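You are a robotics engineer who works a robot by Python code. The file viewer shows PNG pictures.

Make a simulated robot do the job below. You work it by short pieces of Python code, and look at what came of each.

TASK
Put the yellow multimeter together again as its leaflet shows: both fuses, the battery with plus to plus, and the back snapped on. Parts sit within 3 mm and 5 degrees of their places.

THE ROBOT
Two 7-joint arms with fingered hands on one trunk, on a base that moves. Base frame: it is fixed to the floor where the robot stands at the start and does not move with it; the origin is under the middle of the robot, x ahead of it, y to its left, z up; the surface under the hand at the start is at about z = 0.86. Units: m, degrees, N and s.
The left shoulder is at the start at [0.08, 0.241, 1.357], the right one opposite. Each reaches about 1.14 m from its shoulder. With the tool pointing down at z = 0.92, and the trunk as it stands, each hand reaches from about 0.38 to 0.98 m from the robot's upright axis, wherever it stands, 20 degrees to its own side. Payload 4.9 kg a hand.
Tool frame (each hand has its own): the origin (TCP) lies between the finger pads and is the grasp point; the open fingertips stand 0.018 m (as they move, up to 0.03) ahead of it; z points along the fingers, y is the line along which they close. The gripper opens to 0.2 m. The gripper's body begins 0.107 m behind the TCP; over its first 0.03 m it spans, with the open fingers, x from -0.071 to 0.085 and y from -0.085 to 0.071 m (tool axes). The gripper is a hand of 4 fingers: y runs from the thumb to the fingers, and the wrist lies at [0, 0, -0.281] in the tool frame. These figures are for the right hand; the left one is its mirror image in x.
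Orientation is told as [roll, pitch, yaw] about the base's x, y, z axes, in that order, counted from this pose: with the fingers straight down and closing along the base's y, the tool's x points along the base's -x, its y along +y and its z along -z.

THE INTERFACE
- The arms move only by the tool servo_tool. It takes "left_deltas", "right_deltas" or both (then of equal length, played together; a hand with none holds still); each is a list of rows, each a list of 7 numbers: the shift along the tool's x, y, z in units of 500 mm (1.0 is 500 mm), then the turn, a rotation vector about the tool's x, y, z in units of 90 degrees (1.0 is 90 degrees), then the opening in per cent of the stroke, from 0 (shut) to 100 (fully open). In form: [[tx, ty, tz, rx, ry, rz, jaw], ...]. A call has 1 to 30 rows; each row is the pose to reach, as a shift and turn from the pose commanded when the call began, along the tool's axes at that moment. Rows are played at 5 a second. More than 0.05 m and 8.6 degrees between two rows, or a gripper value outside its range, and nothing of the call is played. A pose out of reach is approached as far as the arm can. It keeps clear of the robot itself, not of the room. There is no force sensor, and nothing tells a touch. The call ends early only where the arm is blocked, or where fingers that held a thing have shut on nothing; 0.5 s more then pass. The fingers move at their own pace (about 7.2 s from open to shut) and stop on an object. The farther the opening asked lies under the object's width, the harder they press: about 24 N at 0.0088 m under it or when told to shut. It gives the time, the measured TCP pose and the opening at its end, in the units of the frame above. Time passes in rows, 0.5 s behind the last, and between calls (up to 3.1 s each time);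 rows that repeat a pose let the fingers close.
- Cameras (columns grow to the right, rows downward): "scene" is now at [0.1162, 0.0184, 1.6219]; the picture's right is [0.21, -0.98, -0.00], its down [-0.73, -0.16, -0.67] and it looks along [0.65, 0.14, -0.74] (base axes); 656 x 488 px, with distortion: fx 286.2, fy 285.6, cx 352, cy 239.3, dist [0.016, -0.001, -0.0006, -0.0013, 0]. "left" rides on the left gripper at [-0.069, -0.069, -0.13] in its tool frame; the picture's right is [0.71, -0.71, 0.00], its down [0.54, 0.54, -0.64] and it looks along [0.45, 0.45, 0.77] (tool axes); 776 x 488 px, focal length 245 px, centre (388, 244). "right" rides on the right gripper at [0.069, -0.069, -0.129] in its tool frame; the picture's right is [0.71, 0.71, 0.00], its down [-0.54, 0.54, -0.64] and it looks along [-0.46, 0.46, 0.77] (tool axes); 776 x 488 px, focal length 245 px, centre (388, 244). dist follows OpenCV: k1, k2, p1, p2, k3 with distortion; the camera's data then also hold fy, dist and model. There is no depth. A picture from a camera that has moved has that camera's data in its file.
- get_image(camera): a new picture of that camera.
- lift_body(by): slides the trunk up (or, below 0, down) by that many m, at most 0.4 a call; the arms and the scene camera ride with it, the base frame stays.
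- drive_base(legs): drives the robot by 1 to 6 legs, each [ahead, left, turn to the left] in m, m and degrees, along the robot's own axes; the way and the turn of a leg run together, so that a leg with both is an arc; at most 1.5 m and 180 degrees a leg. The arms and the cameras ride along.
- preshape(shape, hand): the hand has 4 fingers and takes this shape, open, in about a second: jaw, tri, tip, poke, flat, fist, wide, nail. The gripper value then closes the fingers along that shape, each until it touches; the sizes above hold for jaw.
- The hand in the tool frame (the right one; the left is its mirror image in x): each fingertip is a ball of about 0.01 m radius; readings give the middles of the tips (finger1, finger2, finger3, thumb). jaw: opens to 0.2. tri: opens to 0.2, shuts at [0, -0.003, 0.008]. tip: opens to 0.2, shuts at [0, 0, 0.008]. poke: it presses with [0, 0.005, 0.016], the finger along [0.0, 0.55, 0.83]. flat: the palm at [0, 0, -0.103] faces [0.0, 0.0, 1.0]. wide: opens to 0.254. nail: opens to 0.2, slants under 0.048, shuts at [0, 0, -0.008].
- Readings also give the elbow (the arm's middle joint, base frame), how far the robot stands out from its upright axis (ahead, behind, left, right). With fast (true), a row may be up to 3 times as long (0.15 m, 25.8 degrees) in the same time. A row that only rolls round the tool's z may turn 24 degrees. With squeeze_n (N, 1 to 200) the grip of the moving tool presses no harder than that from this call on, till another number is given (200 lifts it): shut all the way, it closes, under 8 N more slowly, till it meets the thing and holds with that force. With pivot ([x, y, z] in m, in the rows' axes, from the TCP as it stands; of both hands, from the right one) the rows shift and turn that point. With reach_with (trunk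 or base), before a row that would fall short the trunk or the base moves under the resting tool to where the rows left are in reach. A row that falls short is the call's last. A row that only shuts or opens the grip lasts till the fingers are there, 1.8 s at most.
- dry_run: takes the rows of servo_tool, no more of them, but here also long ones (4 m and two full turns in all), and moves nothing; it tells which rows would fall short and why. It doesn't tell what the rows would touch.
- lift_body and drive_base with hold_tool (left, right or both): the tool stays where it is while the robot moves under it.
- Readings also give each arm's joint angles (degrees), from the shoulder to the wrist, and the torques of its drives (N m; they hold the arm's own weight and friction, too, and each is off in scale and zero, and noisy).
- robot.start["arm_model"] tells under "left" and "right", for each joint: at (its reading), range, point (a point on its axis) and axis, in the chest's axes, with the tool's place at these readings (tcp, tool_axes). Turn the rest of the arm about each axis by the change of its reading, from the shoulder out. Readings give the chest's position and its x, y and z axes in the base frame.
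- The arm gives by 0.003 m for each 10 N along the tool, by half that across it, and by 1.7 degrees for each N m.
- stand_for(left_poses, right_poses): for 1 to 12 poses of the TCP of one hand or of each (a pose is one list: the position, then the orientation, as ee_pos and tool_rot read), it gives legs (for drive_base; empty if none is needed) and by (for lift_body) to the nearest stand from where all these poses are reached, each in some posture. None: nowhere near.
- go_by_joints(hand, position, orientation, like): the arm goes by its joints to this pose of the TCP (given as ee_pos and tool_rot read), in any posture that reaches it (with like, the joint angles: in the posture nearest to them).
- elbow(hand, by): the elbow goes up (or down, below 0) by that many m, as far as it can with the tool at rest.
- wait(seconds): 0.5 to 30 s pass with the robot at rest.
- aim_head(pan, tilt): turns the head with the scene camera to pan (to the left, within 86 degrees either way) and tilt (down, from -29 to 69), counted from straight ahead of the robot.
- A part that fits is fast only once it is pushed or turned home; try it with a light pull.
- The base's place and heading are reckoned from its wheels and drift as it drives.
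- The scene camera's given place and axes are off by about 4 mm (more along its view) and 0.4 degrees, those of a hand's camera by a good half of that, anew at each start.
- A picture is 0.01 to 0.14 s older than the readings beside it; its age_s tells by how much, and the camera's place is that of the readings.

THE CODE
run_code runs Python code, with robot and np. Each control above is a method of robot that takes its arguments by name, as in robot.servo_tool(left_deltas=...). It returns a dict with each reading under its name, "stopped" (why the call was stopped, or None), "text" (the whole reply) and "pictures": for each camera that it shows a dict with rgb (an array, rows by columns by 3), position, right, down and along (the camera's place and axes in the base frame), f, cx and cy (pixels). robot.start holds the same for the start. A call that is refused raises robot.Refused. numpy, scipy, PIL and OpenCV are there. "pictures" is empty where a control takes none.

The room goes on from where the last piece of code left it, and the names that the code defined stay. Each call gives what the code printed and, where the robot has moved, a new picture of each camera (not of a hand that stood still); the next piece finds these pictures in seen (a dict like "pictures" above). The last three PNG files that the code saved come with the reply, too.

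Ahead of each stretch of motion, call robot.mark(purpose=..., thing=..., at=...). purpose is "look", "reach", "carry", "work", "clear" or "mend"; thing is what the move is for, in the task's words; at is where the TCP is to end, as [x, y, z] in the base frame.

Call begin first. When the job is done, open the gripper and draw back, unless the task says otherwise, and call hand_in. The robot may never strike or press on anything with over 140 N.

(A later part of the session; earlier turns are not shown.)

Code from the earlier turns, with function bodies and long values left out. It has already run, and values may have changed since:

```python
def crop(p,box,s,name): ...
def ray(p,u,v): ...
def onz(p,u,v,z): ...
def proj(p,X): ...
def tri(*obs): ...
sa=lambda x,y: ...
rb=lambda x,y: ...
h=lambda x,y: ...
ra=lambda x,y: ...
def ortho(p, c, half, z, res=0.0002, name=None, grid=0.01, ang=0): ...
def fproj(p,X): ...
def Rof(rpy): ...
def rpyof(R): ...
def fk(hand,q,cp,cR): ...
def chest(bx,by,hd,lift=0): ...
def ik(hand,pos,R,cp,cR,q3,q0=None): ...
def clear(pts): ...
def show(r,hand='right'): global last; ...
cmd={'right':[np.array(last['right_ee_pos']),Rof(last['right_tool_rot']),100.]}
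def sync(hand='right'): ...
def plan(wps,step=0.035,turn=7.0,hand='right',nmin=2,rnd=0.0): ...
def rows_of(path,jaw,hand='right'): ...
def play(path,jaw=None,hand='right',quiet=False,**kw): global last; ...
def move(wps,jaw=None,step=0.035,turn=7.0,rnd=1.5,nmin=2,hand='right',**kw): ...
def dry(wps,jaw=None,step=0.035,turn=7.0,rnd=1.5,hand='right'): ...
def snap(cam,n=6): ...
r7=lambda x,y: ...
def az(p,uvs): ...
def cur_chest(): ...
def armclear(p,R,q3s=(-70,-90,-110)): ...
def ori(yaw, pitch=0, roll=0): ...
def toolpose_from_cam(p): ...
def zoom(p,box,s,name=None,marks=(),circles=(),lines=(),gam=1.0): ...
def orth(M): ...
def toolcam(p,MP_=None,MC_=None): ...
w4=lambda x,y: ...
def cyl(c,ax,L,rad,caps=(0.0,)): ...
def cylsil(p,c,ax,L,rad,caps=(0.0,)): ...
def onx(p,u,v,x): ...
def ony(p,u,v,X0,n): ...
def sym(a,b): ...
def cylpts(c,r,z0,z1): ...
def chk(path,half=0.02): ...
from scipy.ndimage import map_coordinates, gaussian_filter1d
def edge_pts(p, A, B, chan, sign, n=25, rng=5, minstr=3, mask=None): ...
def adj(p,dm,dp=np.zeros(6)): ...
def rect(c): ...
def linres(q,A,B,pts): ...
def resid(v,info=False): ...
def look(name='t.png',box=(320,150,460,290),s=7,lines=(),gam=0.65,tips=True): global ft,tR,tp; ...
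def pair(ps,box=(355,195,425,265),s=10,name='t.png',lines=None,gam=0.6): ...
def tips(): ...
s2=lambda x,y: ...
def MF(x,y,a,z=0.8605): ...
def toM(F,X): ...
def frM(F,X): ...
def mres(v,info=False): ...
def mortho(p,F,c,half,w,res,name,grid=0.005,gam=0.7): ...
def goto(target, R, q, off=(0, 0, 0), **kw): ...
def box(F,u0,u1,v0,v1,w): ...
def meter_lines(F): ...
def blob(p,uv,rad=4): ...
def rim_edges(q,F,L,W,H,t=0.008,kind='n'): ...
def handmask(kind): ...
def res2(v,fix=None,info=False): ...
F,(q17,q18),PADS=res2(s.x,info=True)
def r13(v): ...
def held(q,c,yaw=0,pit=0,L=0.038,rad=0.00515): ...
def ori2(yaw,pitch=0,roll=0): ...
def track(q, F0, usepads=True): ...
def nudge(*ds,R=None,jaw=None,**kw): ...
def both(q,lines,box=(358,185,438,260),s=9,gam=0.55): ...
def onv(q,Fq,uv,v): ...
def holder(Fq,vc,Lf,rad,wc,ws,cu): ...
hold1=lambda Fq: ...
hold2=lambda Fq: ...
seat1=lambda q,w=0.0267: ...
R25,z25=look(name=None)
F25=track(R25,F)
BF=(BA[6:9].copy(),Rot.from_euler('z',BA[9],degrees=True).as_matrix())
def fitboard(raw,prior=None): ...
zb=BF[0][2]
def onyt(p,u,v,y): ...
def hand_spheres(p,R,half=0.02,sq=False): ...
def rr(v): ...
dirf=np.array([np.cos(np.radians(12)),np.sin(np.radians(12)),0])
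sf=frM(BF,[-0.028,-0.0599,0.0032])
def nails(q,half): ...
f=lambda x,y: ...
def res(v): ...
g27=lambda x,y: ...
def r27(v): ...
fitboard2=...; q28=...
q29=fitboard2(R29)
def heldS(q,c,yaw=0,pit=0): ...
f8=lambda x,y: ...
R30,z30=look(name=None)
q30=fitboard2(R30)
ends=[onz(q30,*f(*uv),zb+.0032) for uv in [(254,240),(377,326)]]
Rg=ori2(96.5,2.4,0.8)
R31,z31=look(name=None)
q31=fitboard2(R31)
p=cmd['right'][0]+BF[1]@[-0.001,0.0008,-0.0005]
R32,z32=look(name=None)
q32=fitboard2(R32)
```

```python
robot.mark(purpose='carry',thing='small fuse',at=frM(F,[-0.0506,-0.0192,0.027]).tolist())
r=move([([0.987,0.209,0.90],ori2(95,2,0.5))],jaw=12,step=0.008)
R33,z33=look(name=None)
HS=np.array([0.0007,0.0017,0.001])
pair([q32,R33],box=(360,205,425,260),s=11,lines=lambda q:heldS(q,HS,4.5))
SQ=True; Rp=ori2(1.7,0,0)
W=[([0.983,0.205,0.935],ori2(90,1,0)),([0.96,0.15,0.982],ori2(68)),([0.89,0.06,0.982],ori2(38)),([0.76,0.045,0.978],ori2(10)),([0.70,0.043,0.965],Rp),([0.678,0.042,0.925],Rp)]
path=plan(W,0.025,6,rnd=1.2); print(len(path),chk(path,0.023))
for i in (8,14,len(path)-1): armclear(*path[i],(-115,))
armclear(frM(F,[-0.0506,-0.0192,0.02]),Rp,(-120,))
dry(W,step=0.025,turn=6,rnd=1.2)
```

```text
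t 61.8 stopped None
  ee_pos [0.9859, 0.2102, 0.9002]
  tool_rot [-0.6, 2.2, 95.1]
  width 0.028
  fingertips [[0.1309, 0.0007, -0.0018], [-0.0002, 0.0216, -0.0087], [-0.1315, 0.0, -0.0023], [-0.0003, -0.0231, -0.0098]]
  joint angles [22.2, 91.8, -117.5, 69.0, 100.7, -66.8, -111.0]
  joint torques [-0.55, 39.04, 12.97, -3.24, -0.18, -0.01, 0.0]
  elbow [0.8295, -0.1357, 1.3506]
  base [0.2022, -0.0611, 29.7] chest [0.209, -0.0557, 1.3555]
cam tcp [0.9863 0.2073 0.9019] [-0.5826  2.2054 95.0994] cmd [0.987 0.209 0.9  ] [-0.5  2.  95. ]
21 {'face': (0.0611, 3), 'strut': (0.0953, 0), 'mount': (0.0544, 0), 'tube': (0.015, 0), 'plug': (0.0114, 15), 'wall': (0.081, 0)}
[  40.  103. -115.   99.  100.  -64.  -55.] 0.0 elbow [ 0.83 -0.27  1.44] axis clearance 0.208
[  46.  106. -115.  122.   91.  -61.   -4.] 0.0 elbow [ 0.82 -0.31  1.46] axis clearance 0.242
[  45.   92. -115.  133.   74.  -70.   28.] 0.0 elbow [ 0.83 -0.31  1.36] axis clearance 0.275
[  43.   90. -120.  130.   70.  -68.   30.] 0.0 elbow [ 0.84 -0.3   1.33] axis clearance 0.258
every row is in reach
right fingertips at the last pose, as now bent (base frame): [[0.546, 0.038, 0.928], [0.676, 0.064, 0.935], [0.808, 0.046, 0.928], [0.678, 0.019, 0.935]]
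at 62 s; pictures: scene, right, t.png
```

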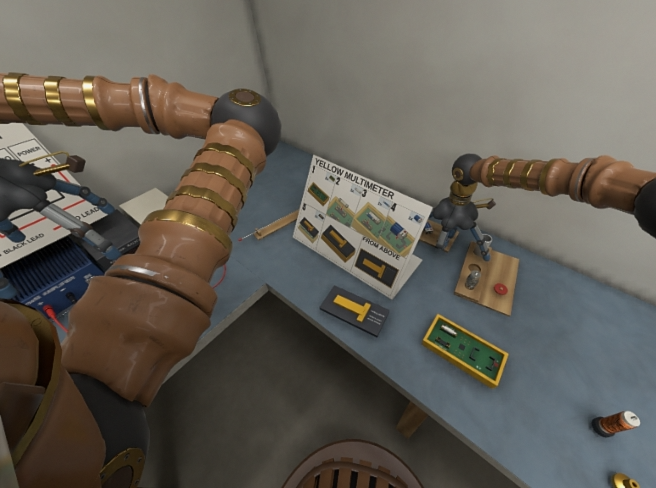

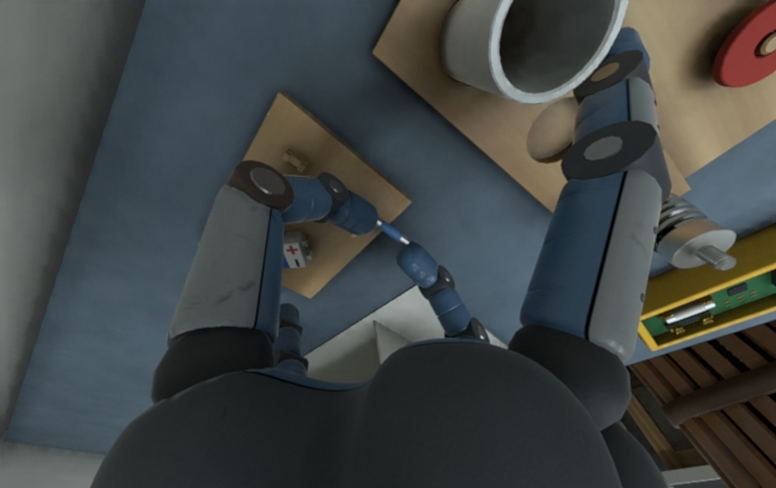

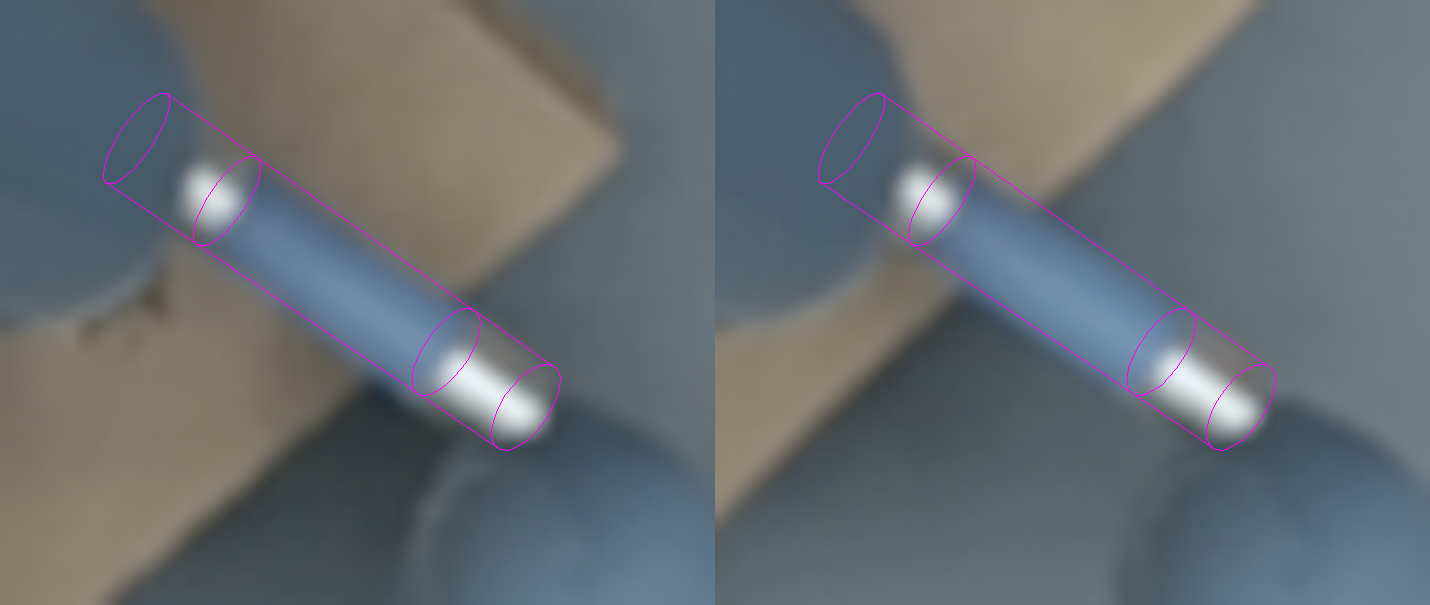

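```python
W=[([0.983,0.205,0.935],ori2(90,1,0)),([0.96,0.15,0.982],ori2(68)),([0.89,0.06,0.982],ori2(38)),([0.76,0.045,0.982],ori2(10)),([0.69,0.043,0.968],Rp),([0.676,0.042,0.912],Rp)]
path=plan(W,0.025,6,rnd=1.2); print(len(path),chk(path,0.023))
r=play(path,jaw=12)
HS=np.array([0.0002,0.0017,0.001])
R34,z34=look(name=None); F=(F25[0],F[1]); F34=track(R34,F); print('fuse',toM(F34,R34['tp']+R34['tR']@HS)*1e3)
seat2=lambda q,w=0.0259:cylsil(q,frM(q['F'],[-.0506,-.0192,w]),q['F'][1][:,0],0.032,0.0032,(0,0.007))
both(R34,heldS(R34,HS,4.5)+hold2(F34)+hold1(F34)+meter_lines(F34),box=(345,175,435,265),s=8)
```

```text
22 {'face': (0.0611, 3), 'strut': (0.0953, 0), 'mount': (0.0543, 0), 'tube': (0.015, 0), 'plug': (0.0153, 15), 'wall': (0.081, 0)}
t 66.6 stopped None
  ee_pos [0.6736, 0.0415, 0.9142]
  tool_rot [-0.1, 0.0, 1.9]
  width 0.0271
  fingertips [[0.1309, 0.0007, -0.0018], [-0.001, 0.0222, -0.0088], [-0.1315, 0.0, -0.0023], [-0.0001, -0.0221, -0.0082]]
  joint angles [39.0, 101.1, -122.9, 133.0, 74.7, -58.7, 32.9]
  joint torques [0.05, 27.52, 11.91, 2.67, -0.18, 0.18, -0.02]
  elbow [0.8344, -0.2686, 1.421]
  base [0.2022, -0.0611, 29.7] chest [0.2067, -0.0562, 1.3564]
cam tcp [0.6744 0.0419 0.9133] [-0.1608 -0.0153  1.911 ] cmd [0.676 0.042 0.912] [0.  0.  1.7]
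track shift [ 1.5076  0.8676 -0.0915] [ 0.1156 -0.171   0.2329] n 218 pads 1 med 0.29 | tcp in meter [-48.0101 -21.5893  50.9382]
fuse [-49.7159 -21.6598  49.9308]
at 67 s; pictures: scene, right, t.png
```

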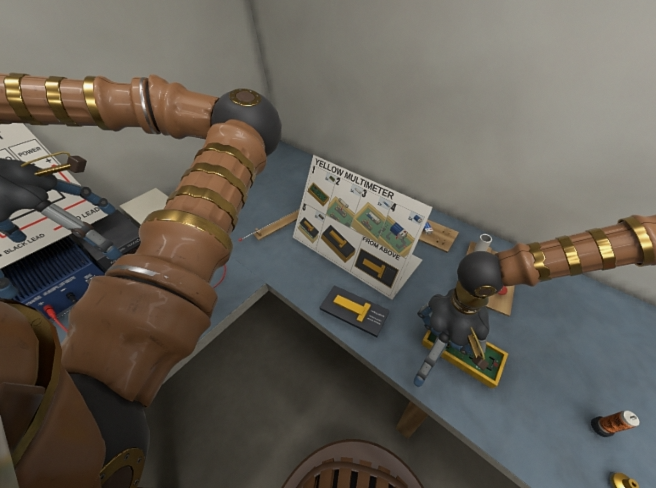

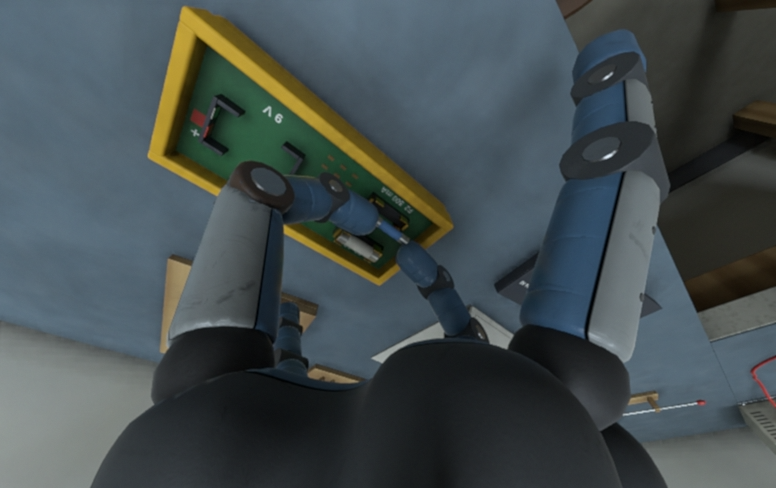

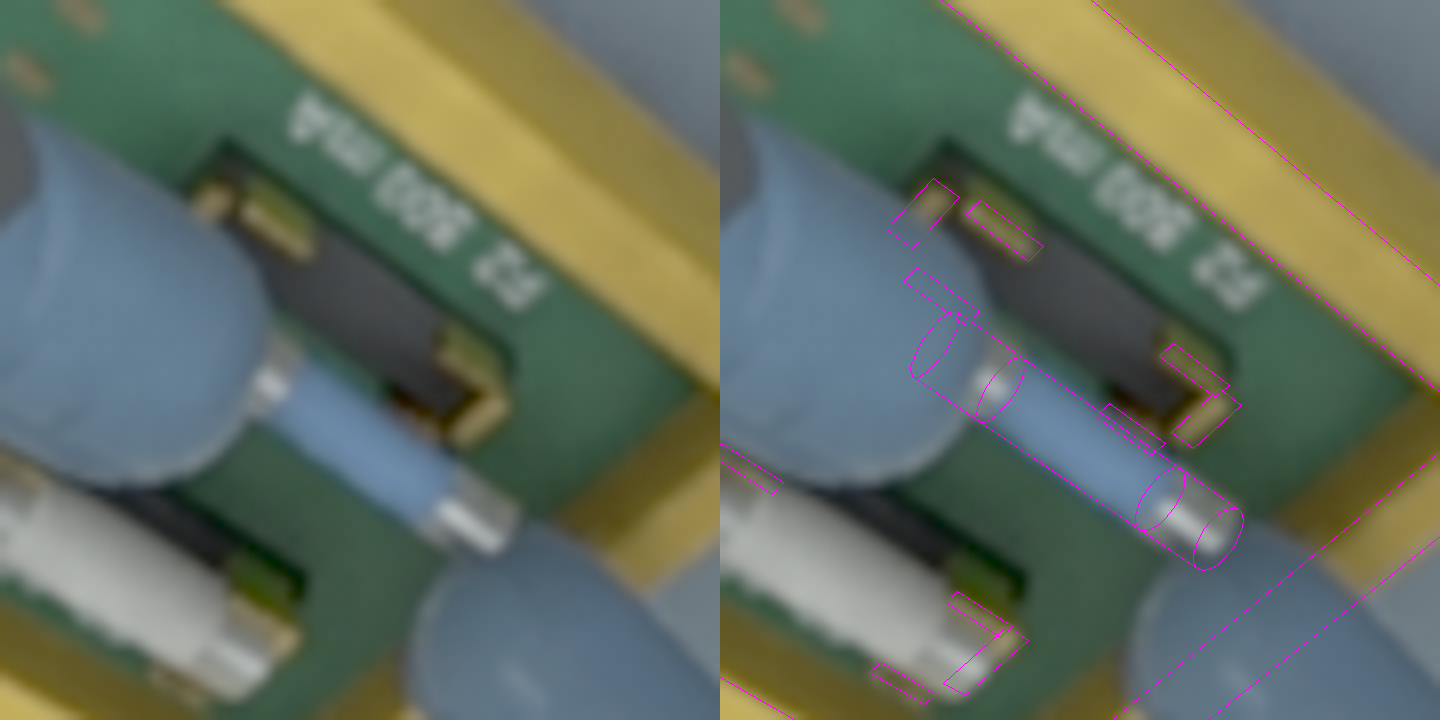

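```python
HS=np.array([0.0004,0.0009,0.0006])
p=goto(frM(F34,[-0.0506,-0.0192,0.031]),Rp,R34,HS)
r=play([(p+[-0.0005,0,0.013],Rp),(p+[0,0,0.004],Rp),(p,Rp)],jaw=12)
R35,z35=look(name=None); F35=track(R35,F34); print('fuse',toM(F35,R35['tp']+R35['tR']@HS)*1e3)
both(R35,heldS(R35,HS,4.5)+hold2(F35),box=(360,200,425,260),s=11)
```

```text
t 67.7 stopped None
  ee_pos [0.6791, 0.0441, 0.8942]
  tool_rot [-0.1, 0.0, 1.9]
  width 0.0279
  fingertips [[0.1309, 0.0007, -0.0018], [-0.0007, 0.0233, -0.0079], [-0.1315, 0.0, -0.0023], [0.0001, -0.0222, -0.0087]]
  joint angles [38.6, 99.1, -124.5, 131.4, 72.6, -58.4, 32.6]
  joint torques [-0.04, 26.79, 10.78, 3.24, 0.21, -0.05, 0.12]
  elbow [0.8364, -0.2646, 1.4038]
  base [0.2022, -0.061, 29.7] chest [0.2064, -0.056, 1.3564]
cam tcp [0.6787 0.0434 0.8949] [-0.1123 -0.0971  1.8667] cmd [0.6786 0.044  0.8927] [0.  0.  1.7]
track shift [0.5703 0.5115 0.85  ] [ 0.0062 -0.1095 -0.1046] n 227 pads 0 med 0.31 | tcp in meter [-48.4713 -17.8295  31.6716]
fuse [-49.3971 -18.1615  31.0694]
at 68 s; pictures: scene, right, t.png
```

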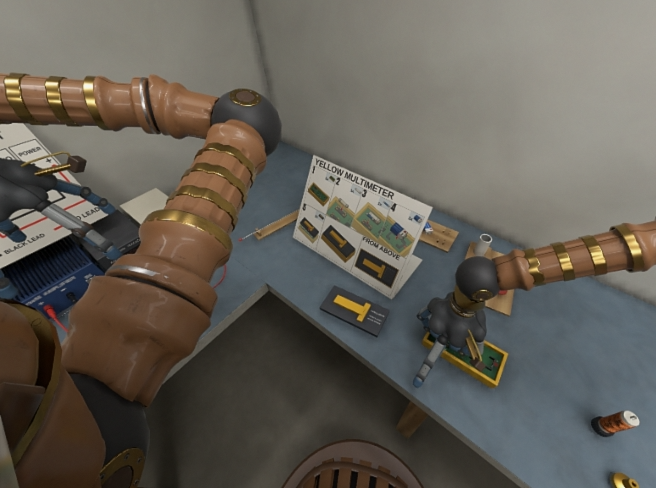

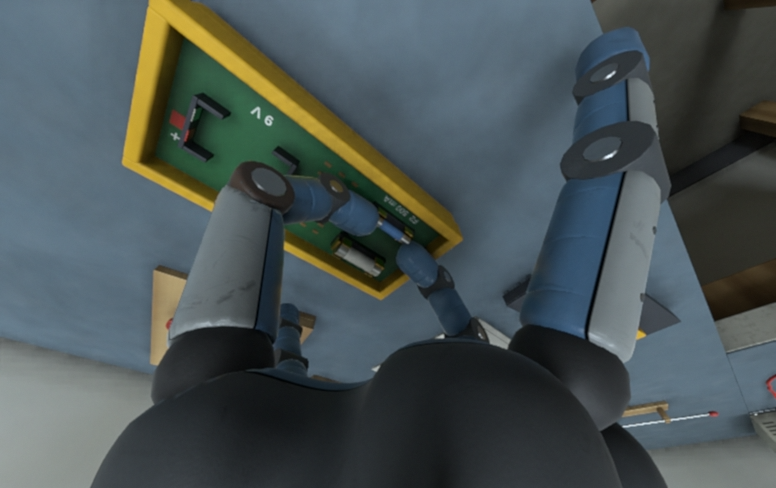

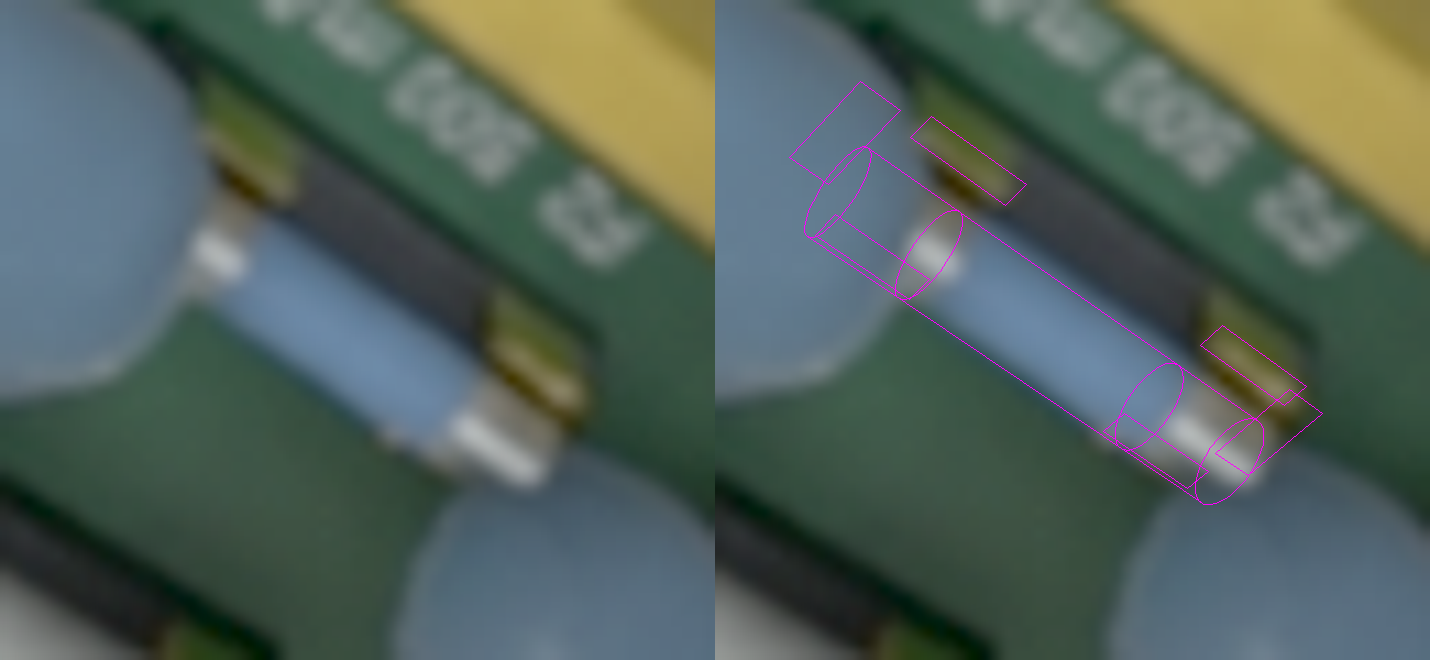

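```python
robot.mark(purpose='work',thing='small fuse',at=frM(F,[-0.0506,-0.0192,0.0265]).tolist())
HS=np.array([0.0006,0.0014,0.0006])
r=nudge((-0.8,-0.3,-0.5),(-0.8,-0.3,-2.5),(-0.8,-0.3,-4.5))
R36,z36=look(name=None); F36=track(R36,F34); print('fuse',toM(F36,R36['tp']+R36['tR']@HS)*1e3)
both(R36,heldS(R36,HS,4.5)+hold2(F36),box=(360,200,425,260),s=11)
```

```text
t 68.7 stopped None
  ee_pos [0.6785, 0.0447, 0.8916]
  tool_rot [-0.1, 0.0, 1.9]
  width 0.0288
  fingertips [[0.128, 0.0007, 0.0], [-0.0001, 0.0214, -0.0088], [-0.1281, -0.0003, 0.0015], [0.0002, -0.0239, -0.0087]]
  joint angles [38.5, 98.8, -124.7, 131.1, 72.4, -58.5, 32.7]
  joint torques [0.04, 24.22, 9.08, 2.24, 0.06, 0.35, 0.0]
  elbow [0.8375, -0.2634, 1.4041]
  base [0.2022, -0.0611, 29.7] chest [0.2072, -0.0567, 1.3562]
cam tcp [0.677  0.045  0.8921] [-0.0431  0.0074  2.0066] cmd [0.6782 0.0448 0.8882] [0.  0.  1.7]
track shift [-1.05    1.1575  0.2004] [0.0921 0.0257 0.06  ] n 228 pads 0 med 0.31 | tcp in meter [-49.5416 -17.753   29.4505]
fuse [-50.9812 -18.2452  28.8462]
at 69 s; pictures: scene, t.png
```

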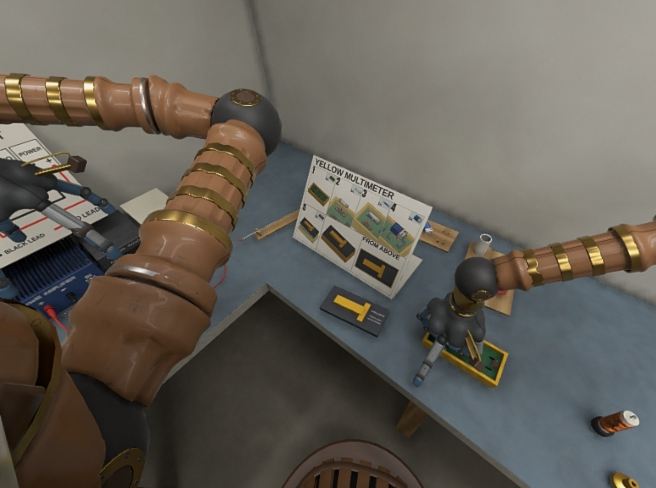

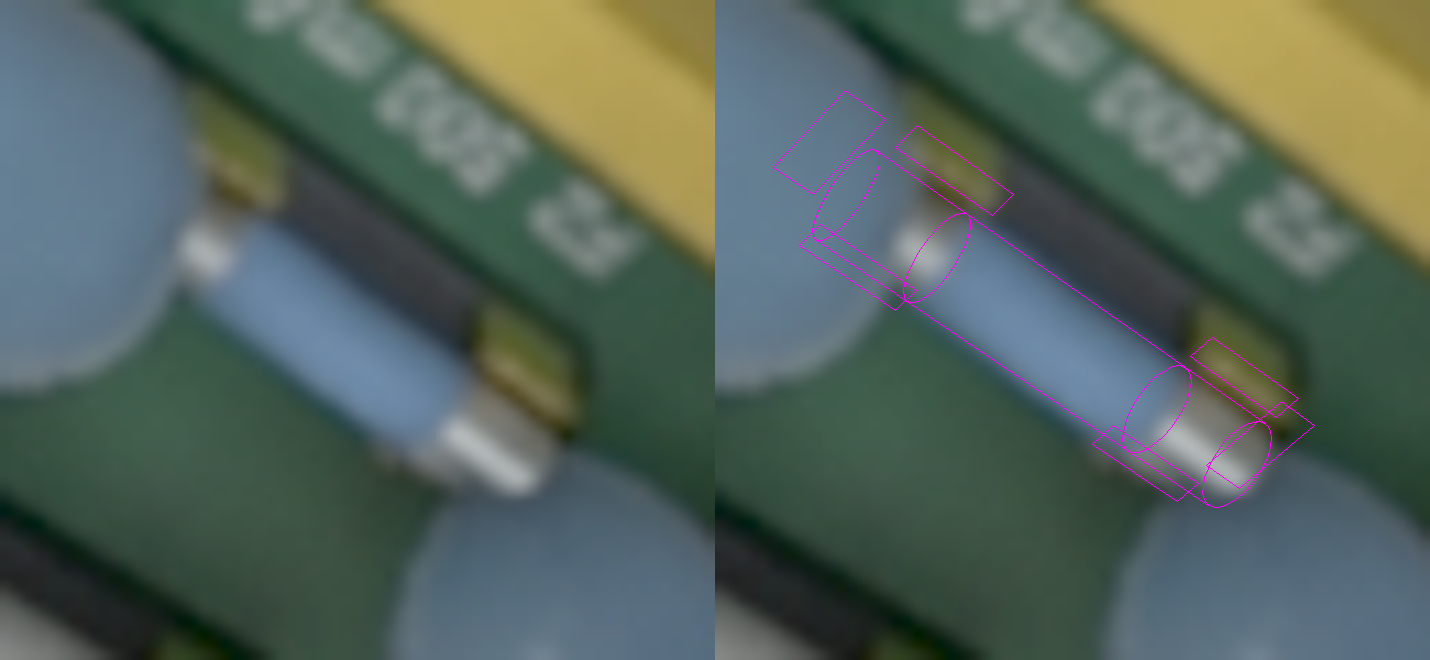

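```python
f11=lambda x,y:(360+x/11-.5,200+y/11-.5)
print(onv(R36,F36,f11(321,324),-.0188),onv(R36,F36,f11(321,324),-.0192))
r=nudge((-0.4,-0.3,-1.5),(-0.4,-0.3,-3.5),(-0.4,-0.3,-5.5))
R37,z37=look(name=None); F37=track(R37,F34); print('fuse',toM(F37,R37['tp']+R37['tR']@HS)*1e3)
both(R37,seat2(R37)+hold2(F37),box=(360,200,425,260),s=11)
```

```text
[-49.4076 -18.8     29.6449] [-49.0565 -19.2     30.3695]
t 69.5 stopped None
  ee_pos [0.6779, 0.0455, 0.89]
  tool_rot [0.3, -0.1, 2.0]
  width 0.0308
  fingertips [[0.1269, 0.0006, 0.0009], [0.0001, 0.0223, -0.0098], [-0.1264, -0.0003, 0.0009], [0.0002, -0.0239, -0.0087]]
  joint angles [38.6, 98.4, -124.9, 131.0, 71.8, -58.4, 32.7]
  joint torques [-1.33, 20.89, 6.55, 1.36, 0.22, 0.62, 0.03]
  elbow [0.8342, -0.2664, 1.3966]
  base [0.2022, -0.0611, 29.7] chest [0.2067, -0.057, 1.3564]
cam tcp [0.6772 0.0446 0.89  ] [ 0.1816 -0.1674  1.9702] cmd [0.6778 0.0451 0.8827] [0.  0.  1.7]
track shift [-0.8416  0.7166  0.463 ] [ 0.0448 -0.0938 -0.0344] n 225 pads 0 med 0.32 | tcp in meter [-49.5066 -17.8694  27.1584]
fuse [-50.9485 -18.3622  26.5602]
at 70 s; pictures: scene, t.png
```

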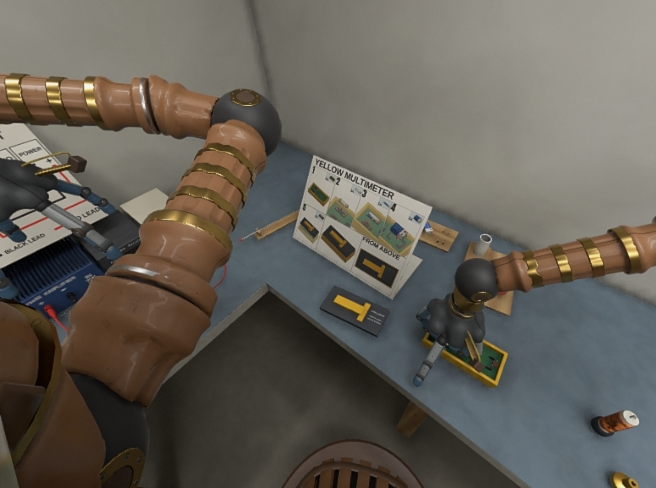

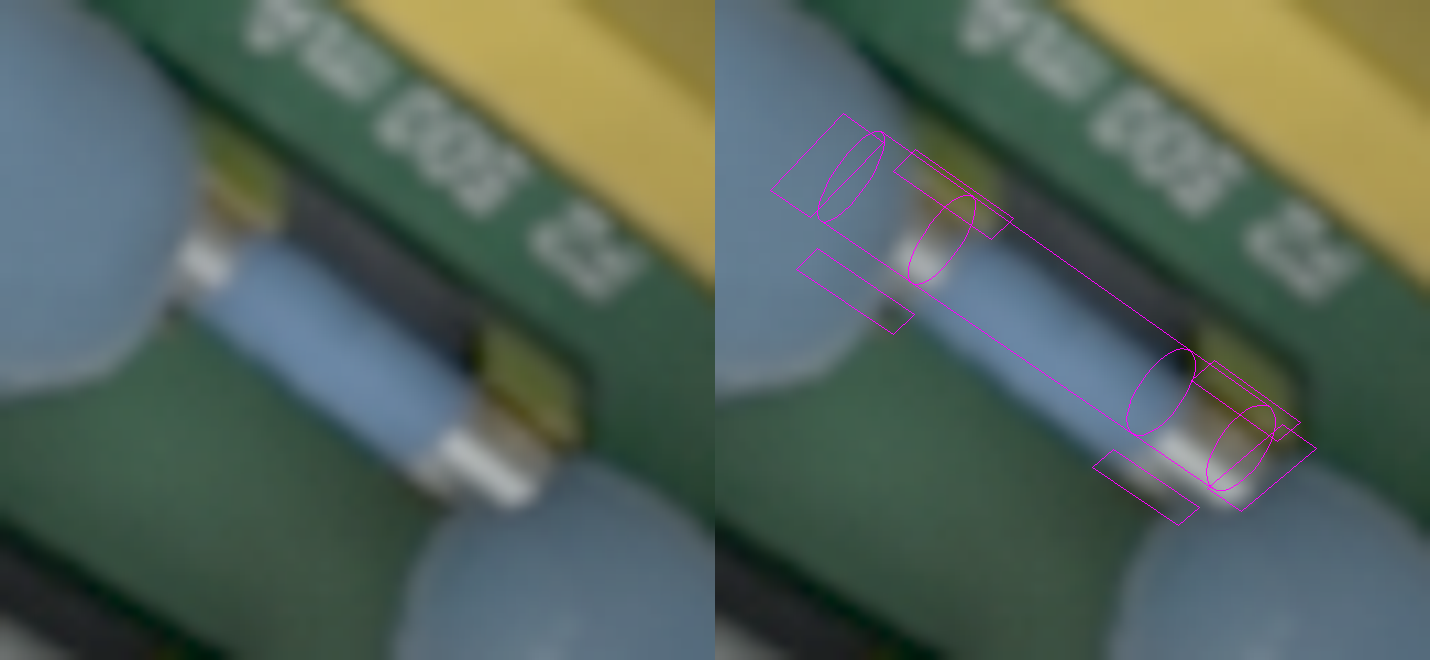

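```python
print(onv(R37,F37,f11(321,337),-.0188),onv(R37,F37,f11(321,337),-.0192))
r=nudge((0.3,0,5),(0.3,0,5),(0.3,0,11),(-0.5,-0.5,16),jaw=[12,19,19,19])
R38,z38=look(name=None); F38=track(R38,F34)
both(R38,seat2(R38,0.0288)+hold2(F38),box=(355,190,425,255),s=10)
```

```text
[-49.4587 -18.8     28.4856] [-49.1044 -19.2     29.1996]
t 71.4 stopped None
  ee_pos [0.6769, 0.0453, 0.8978]
  tool_rot [-0.1, 0.0, 1.9]
  width 0.0384
  fingertips [[0.1427, -0.0003, -0.0088], [0.0007, 0.0278, -0.0094], [-0.141, -0.0002, -0.0088], [-0.0007, -0.0275, -0.0087]]
  joint angles [38.4, 99.6, -124.2, 131.6, 73.2, -58.5, 32.9]
  joint torques [-0.8, 27.9, 11.82, 2.01, -0.15, 0.1, -0.02]
  elbow [0.8339, -0.2632, 1.4105]
  base [0.2022, -0.061, 29.7] chest [0.2076, -0.0565, 1.356]
cam tcp [0.6753 0.0455 0.8984] [-0.0964 -0.0006  1.8578] cmd [0.6773 0.0456 0.8987] [0.  0.  1.7]
track shift [-1.3738  1.1048  0.1139] [ 0.0371 -0.0497 -0.0409] n 228 pads 1 med 0.29 | tcp in meter [-50.1984 -19.0775  35.8625]
at 71 s; pictures: scene, right, t.png
```

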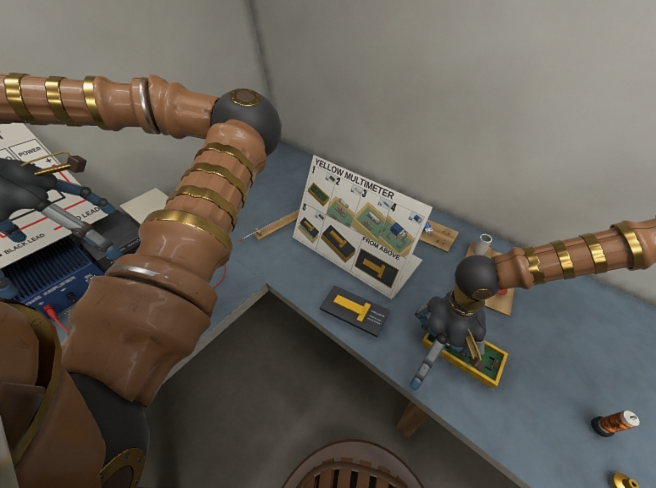

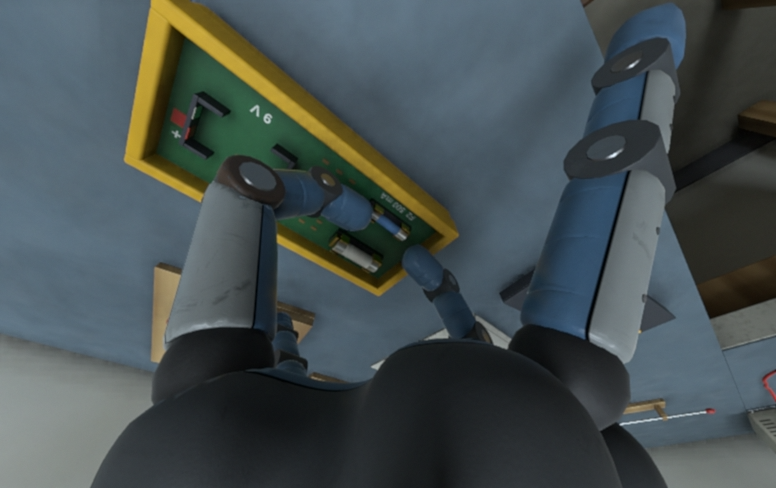

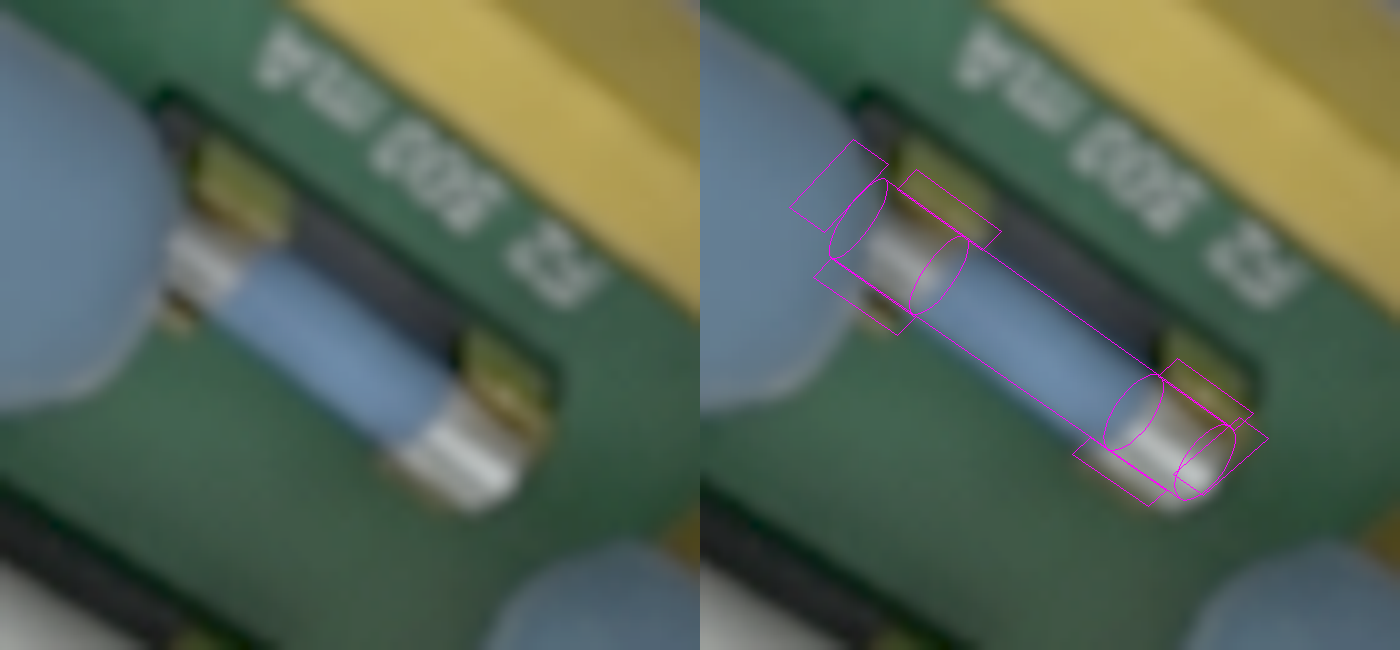

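```python
p0,Rc,_=cmd['right']; Rp=ori2(6.1); d=lambda *a:p0+F[1]@np.array(a)*1e-3
r=play([(d(-0.3,0,0),Rp),(d(-0.3,0,0),Rp),(d(-0.3,0,-3),Rp),(d(-0.3,0,-6),Rp),(d(-0.3,0,-9),Rp),(d(-0.3,0,-12),Rp)],jaw=[14,0,0,0,0,0],squeeze_n=8)
R39,z39=look(name=None); F39=track(R39,F34)
both(R39,seat2(R39)+hold2(F39),box=(355,190,425,255),s=10)
```

```text
t 74.3 stopped None
  ee_pos [0.6767, 0.0462, 0.8931]
  tool_rot [-0.1, 0.1, 6.1]
  width 0.0002
  fingertips [[0.126, 0.0, 0.0016], [0.0004, 0.0071, -0.0096], [-0.1226, 0.0003, 0.0027], [0.0002, -0.0064, -0.0084]]
  joint angles [38.0, 99.1, -124.9, 131.0, 72.6, -58.1, 28.7]
  joint torques [-0.23, 22.97, 6.88, 1.38, 0.05, 0.01, -0.04]
  elbow [0.8406, -0.2574, 1.4052]
  base [0.2022, -0.0611, 29.7] chest [0.2059, -0.0567, 1.3566]
cam tcp [0.6753 0.0451 0.8928] [-0.1256 -0.0198  6.0835] cmd [0.6773 0.0459 0.8867] [0.  0.  6.1]
track shift [-1.6366  0.3494  0.5889] [ 0.0889 -0.0842  0.0717] n 225 pads 1 med 0.28 | tcp in meter [-50.6406 -18.736   29.7445]
at 74 s; pictures: scene, right, t.png
```

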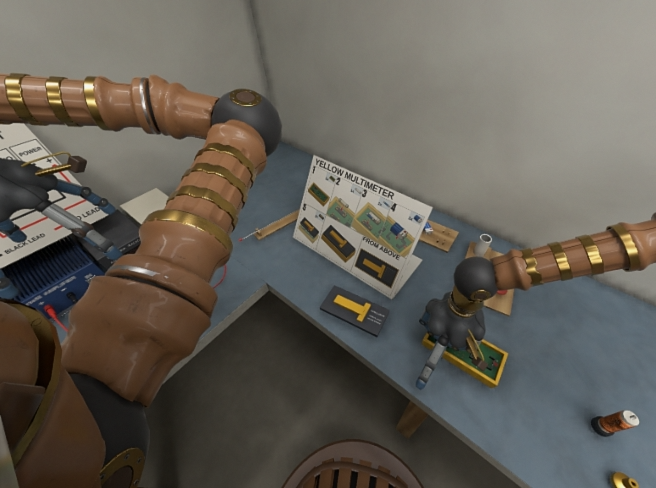

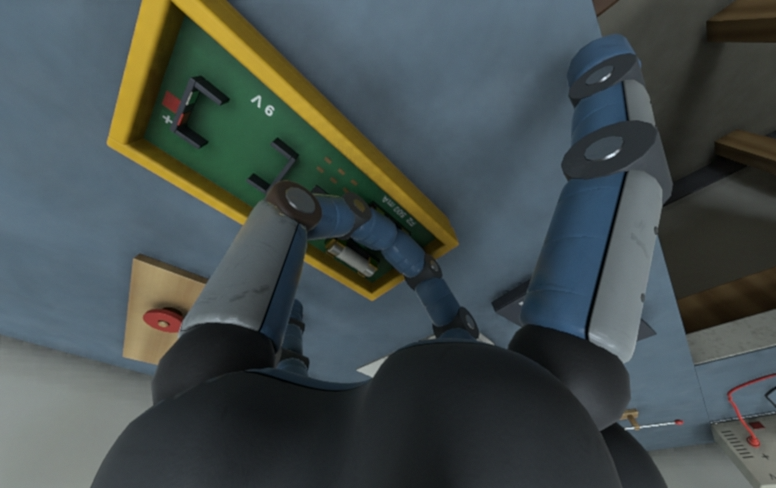

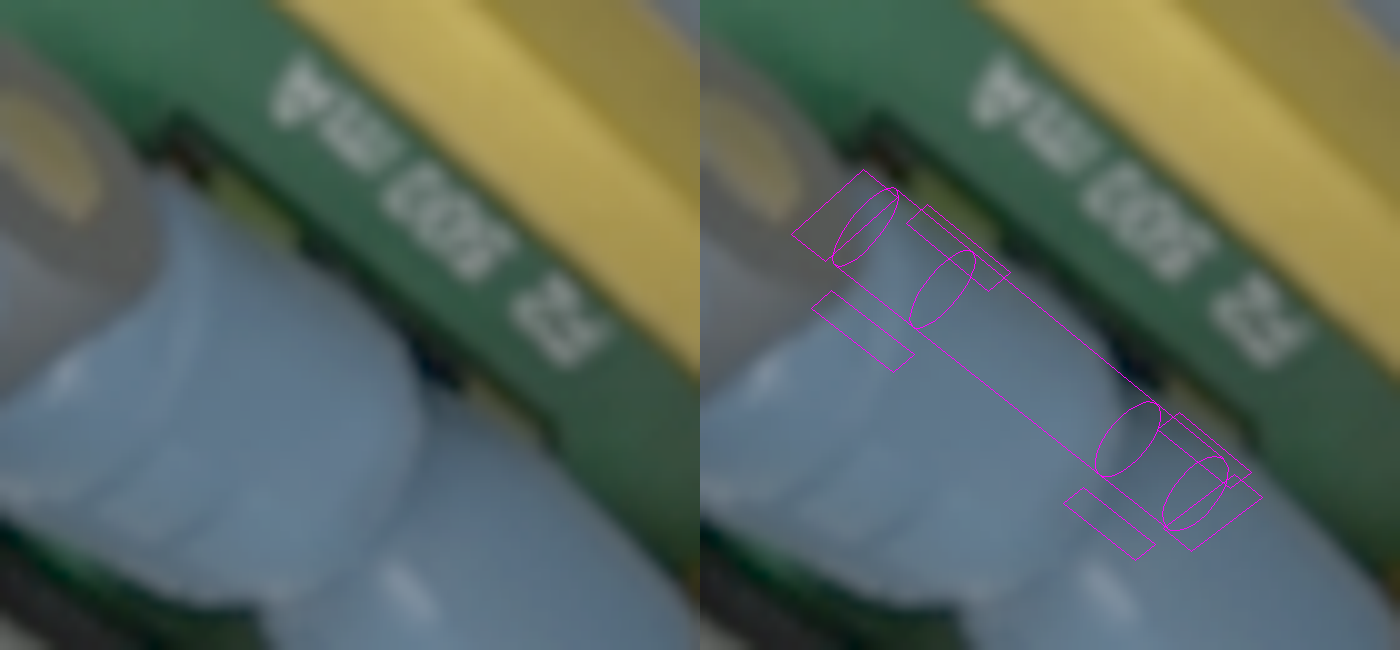

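```python
r=nudge((0,0,-2),(0,0,-4.5))
R40,z40=look(name=None); F40=track(R40,F34)
r=nudge((0,0,6),(0,0,13),(0,0,18),(0,0,18),jaw=[0,0,19,19],squeeze_n=200)
R41,z41=look(name=None); F41=track(R41,F34)
both(R41,seat2(R41)+hold2(F41)+seat1(R41,0.028),box=(325,190,425,280),s=7.2)
```

```text
t 75.0 stopped None
  ee_pos [0.6767, 0.0471, 0.8928]
  tool_rot [-0.1, 0.0, 6.1]
  width 0.0002
  fingertips [[0.1159, 0.0003, 0.0063], [0.0001, 0.0068, -0.0104], [-0.1159, 0.0006, 0.0061], [0.0006, -0.0068, -0.01]]
  joint angles [37.6, 99.5, -125.3, 130.9, 72.6, -57.5, 29.1]
  joint torques [-0.77, 19.39, 3.98, 2.03, 0.48, 0.71, 0.09]
  elbow [0.836, -0.2583, 1.4068]
  base [0.2022, -0.0611, 29.7] chest [0.2057, -0.0569, 1.3561]
cam tcp [0.676  0.0465 0.8922] [-0.0757 -0.1088  6.0676] cmd [0.6773 0.0459 0.8822] [0.  0.  6.1]
track shift [-0.8573  1.1716  0.9986] [ 0.0797 -0.1146  0.0644] n 224 pads 1 med 0.31 | tcp in meter [-51.1287 -18.746   28.8214]
t 76.3 stopped None
  ee_pos [0.6756, 0.0466, 0.9001]
  tool_rot [-0.2, 0.2, 6.0]
  width 0.036
  fingertips [[0.145, -0.0006, -0.0133], [-0.0004, 0.0286, -0.0075], [-0.146, -0.0002, -0.013], [-0.0005, -0.0278, -0.0089]]
  joint angles [38.0, 100.4, -124.3, 131.7, 73.8, -57.9, 28.9]
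  joint torques [-0.07, 26.21, 11.5, 2.0, -0.09, 0.0, 0.1]
  elbow [0.8334, -0.2592, 1.4137]
  base [0.2022, -0.061, 29.7] chest [0.2066, -0.0564, 1.3561]
cam tcp [0.6755 0.0458 0.9005] [-0.256   0.1434  6.009 ] cmd [0.6773 0.0459 0.9002] [0.  0.  6.1]
track shift [-0.9345  1.2015  0.0793] [-0.0624  0.0409 -0.0082] n 223 pads 1 med 0.28 | tcp in meter [-50.4335 -19.318   38.0775]
at 76 s; pictures: scene, right, t.png
```

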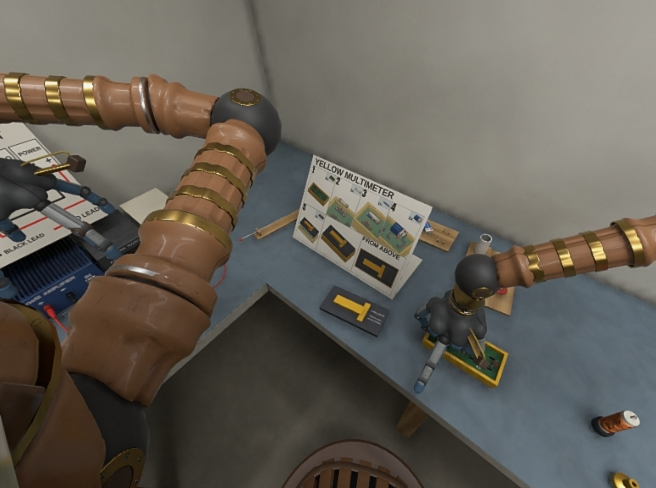

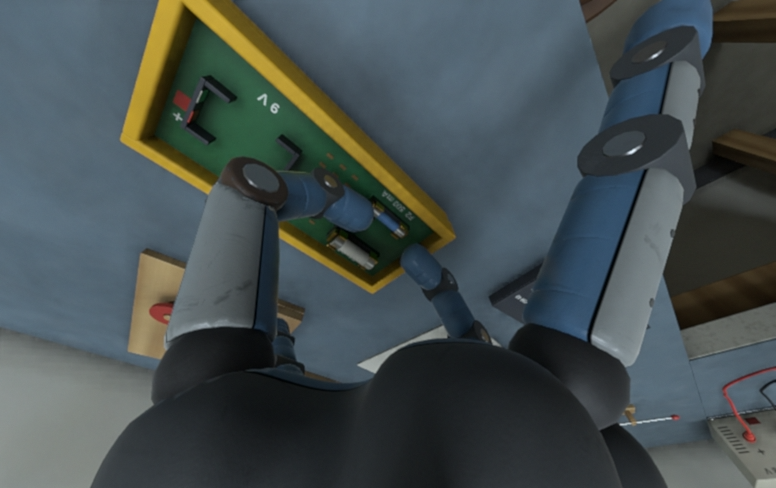

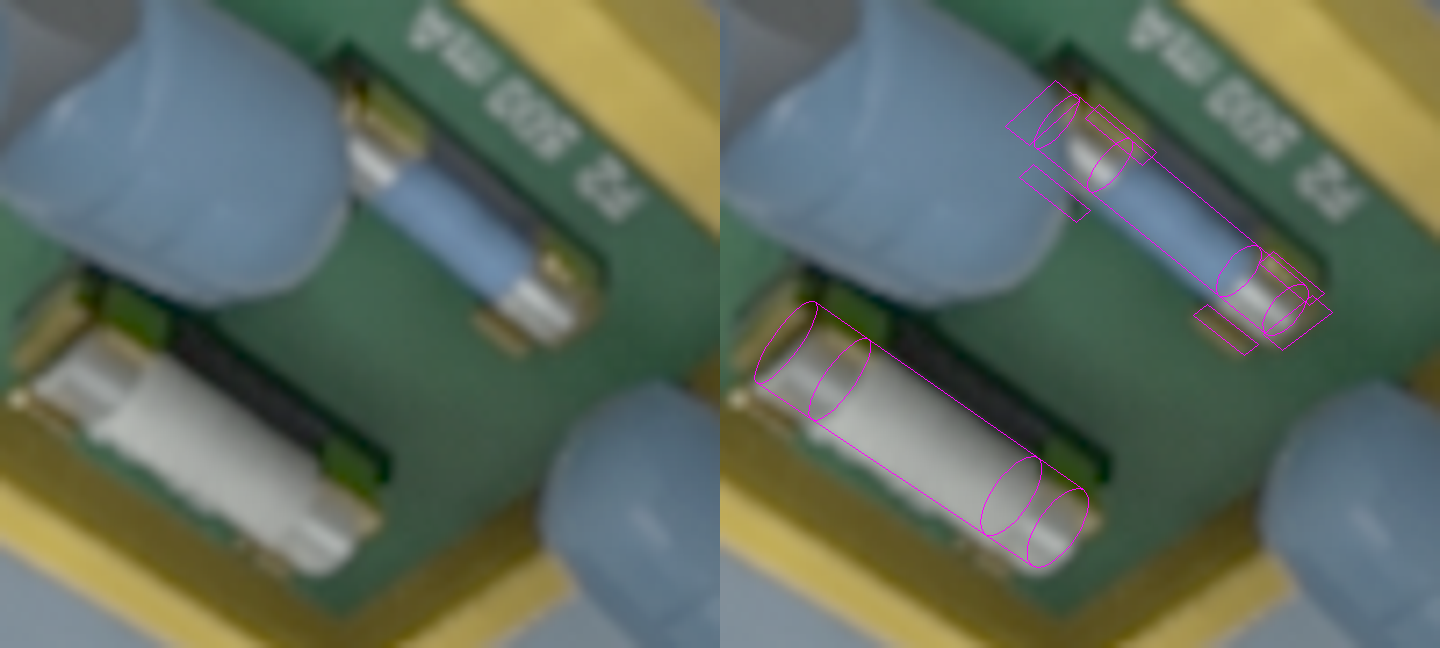

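```python
def profile(q,Fq,u0,u1,vs,w):
    U,V=np.meshgrid(np.linspace(u0,u1,15),vs); X=frM(Fq,np.stack([U,V,np.full_like(U,w)],-1).reshape(-1,3)); uv=fproj(q,X)
    return np.stack([map_coordinates(q['rgb'][...,c].astype(float),[uv[:,1],uv[:,0]],order=3) for c in range(3)],-1).reshape(len(vs),15,3).mean(1)
def edges(q,Fq,u0,u1,v0,v1,w):
    vs=np.arange(v0,v1,0.00005); pr=(profile(q,Fq,u0,u1,vs,w)/255)
    g=np.linalg.norm(gaussian_filter1d(pr,3,axis=0,order=1),axis=1)
    from scipy.signal import find_peaks
    pk=find_peaks(g,height=g.max()*0.15,distance=15)[0]; c=toM(Fq,q['position'])
    return [(round(vs[i]*1e3,2),int(g[i]*1e4)) for i in pk],round((np.mean(vs)-c[1])/(c[2]-w),3)
for n,q in [('34',R34),('36',R36),('37',R37),('38',R38),('41',R41)]:
    print(n,edges(q,q['F'],-0.057,-0.051,-0.029,-0.009,0.0259),edges(q,q['F'],-0.051,-0.046,-0.029,-0.009,0.0259)[0])
print('F2 far side',edges(R25,F25,-0.054,-0.046,-0.026,-0.009,0.0225),edges(q17,MF(0.699,-0.0018,96.132,0.8624),-0.048,-0.043,-0.026,-0.009,0.0225))
print('F2 near side',edges(R34,F34,-0.054,-0.046,-0.029,-0.013,0.0225))
print('F1 empty',edges(q17,MF(0.699,-0.0018,96.132,0.8624),-0.048,-0.043,0.008,0.03,0.0225))
for n,q in [('25',R25),('34',R34),('41',R41)]: print('F1',n,edges(q,q['F'],-0.057,-0.048,0.005,0.03,0.028))
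pair([R38,R41],box=(362,192,418,246),s=12.5,gam=0.5)
```

```text
34 ([(np.float64(-26.75), 51), (np.float64(-25.2), 41), (np.float64(-15.25), 29), (np.float64(-12.75), 64), (np.float64(-9.3), 24)], np.float64(0.487)) [(np.float64(-26.75), 45), (np.float64(-25.25), 40), (np.float64(-15.3), 25), (np.float64(-13.15), 53), (np.float64(-9.35), 64)]
36 ([(np.float64(-26.95), 54), (np.float64(-25.4), 35), (np.float64(-20.05), 85), (np.float64(-12.7), 123)], np.float64(0.535)) [(np.float64(-27.0), 54), (np.float64(-25.4), 32), (np.float64(-20.25), 87), (np.float64(-13.0), 100)]
37 ([(np.float64(-27.05), 48), (np.float64(-25.45), 28), (np.float64(-20.75), 84), (np.float64(-13.4), 117)], np.float64(0.548)) [(np.float64(-27.05), 56), (np.float64(-25.4), 37), (np.float64(-21.05), 82), (np.float64(-13.75), 102)]
38 ([(np.float64(-26.9), 50), (np.float64(-25.35), 21), (np.float64(-20.75), 84), (np.float64(-13.5), 109)], np.float64(0.52)) [(np.float64(-26.9), 55), (np.float64(-25.4), 33), (np.float64(-21.05), 83), (np.float64(-13.8), 96)]
41 ([(np.float64(-26.7), 53), (np.float64(-25.25), 36), (np.float64(-21.65), 79), (np.float64(-14.8), 105)], np.float64(0.479)) [(np.float64(-26.7), 53), (np.float64(-25.25), 39), (np.float64(-21.8), 82), (np.float64(-14.85), 96)]
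F2 far side ([(np.float64(-24.95), 98), (np.float64(-14.3), 64), (np.float64(-12.2), 78)], np.float64(-0.591)) ([(np.float64(-24.9), 85), (np.float64(-19.45), 20), (np.float64(-17.3), 19), (np.float64(-14.25), 65), (np.float64(-12.2), 79)], np.float64(-0.604))
F2 near side ([(np.float64(-28.7), 112), (np.float64(-25.25), 46), (np.float64(-23.7), 38), (np.float64(-13.5), 28)], np.float64(0.465))
F1 empty ([(np.float64(11.75), 38), (np.float64(25.75), 72), (np.float64(27.45), 85)], np.float64(-0.425))
F1 25 ([(np.float64(13.0), 200), (np.float64(21.3), 56), (np.float64(24.75), 124), (np.float64(29.4), 76)], np.float64(-0.439))
F1 34 ([(np.float64(6.45), 32), (np.float64(13.35), 84), (np.float64(26.55), 129)], np.float64(0.727))
F1 41 ([(np.float64(6.45), 35), (np.float64(13.3), 73), (np.float64(18.55), 36), (np.float64(26.75), 119), (np.float64(29.6), 18)], np.float64(0.739))
at 76 s; pictures: t.png
```

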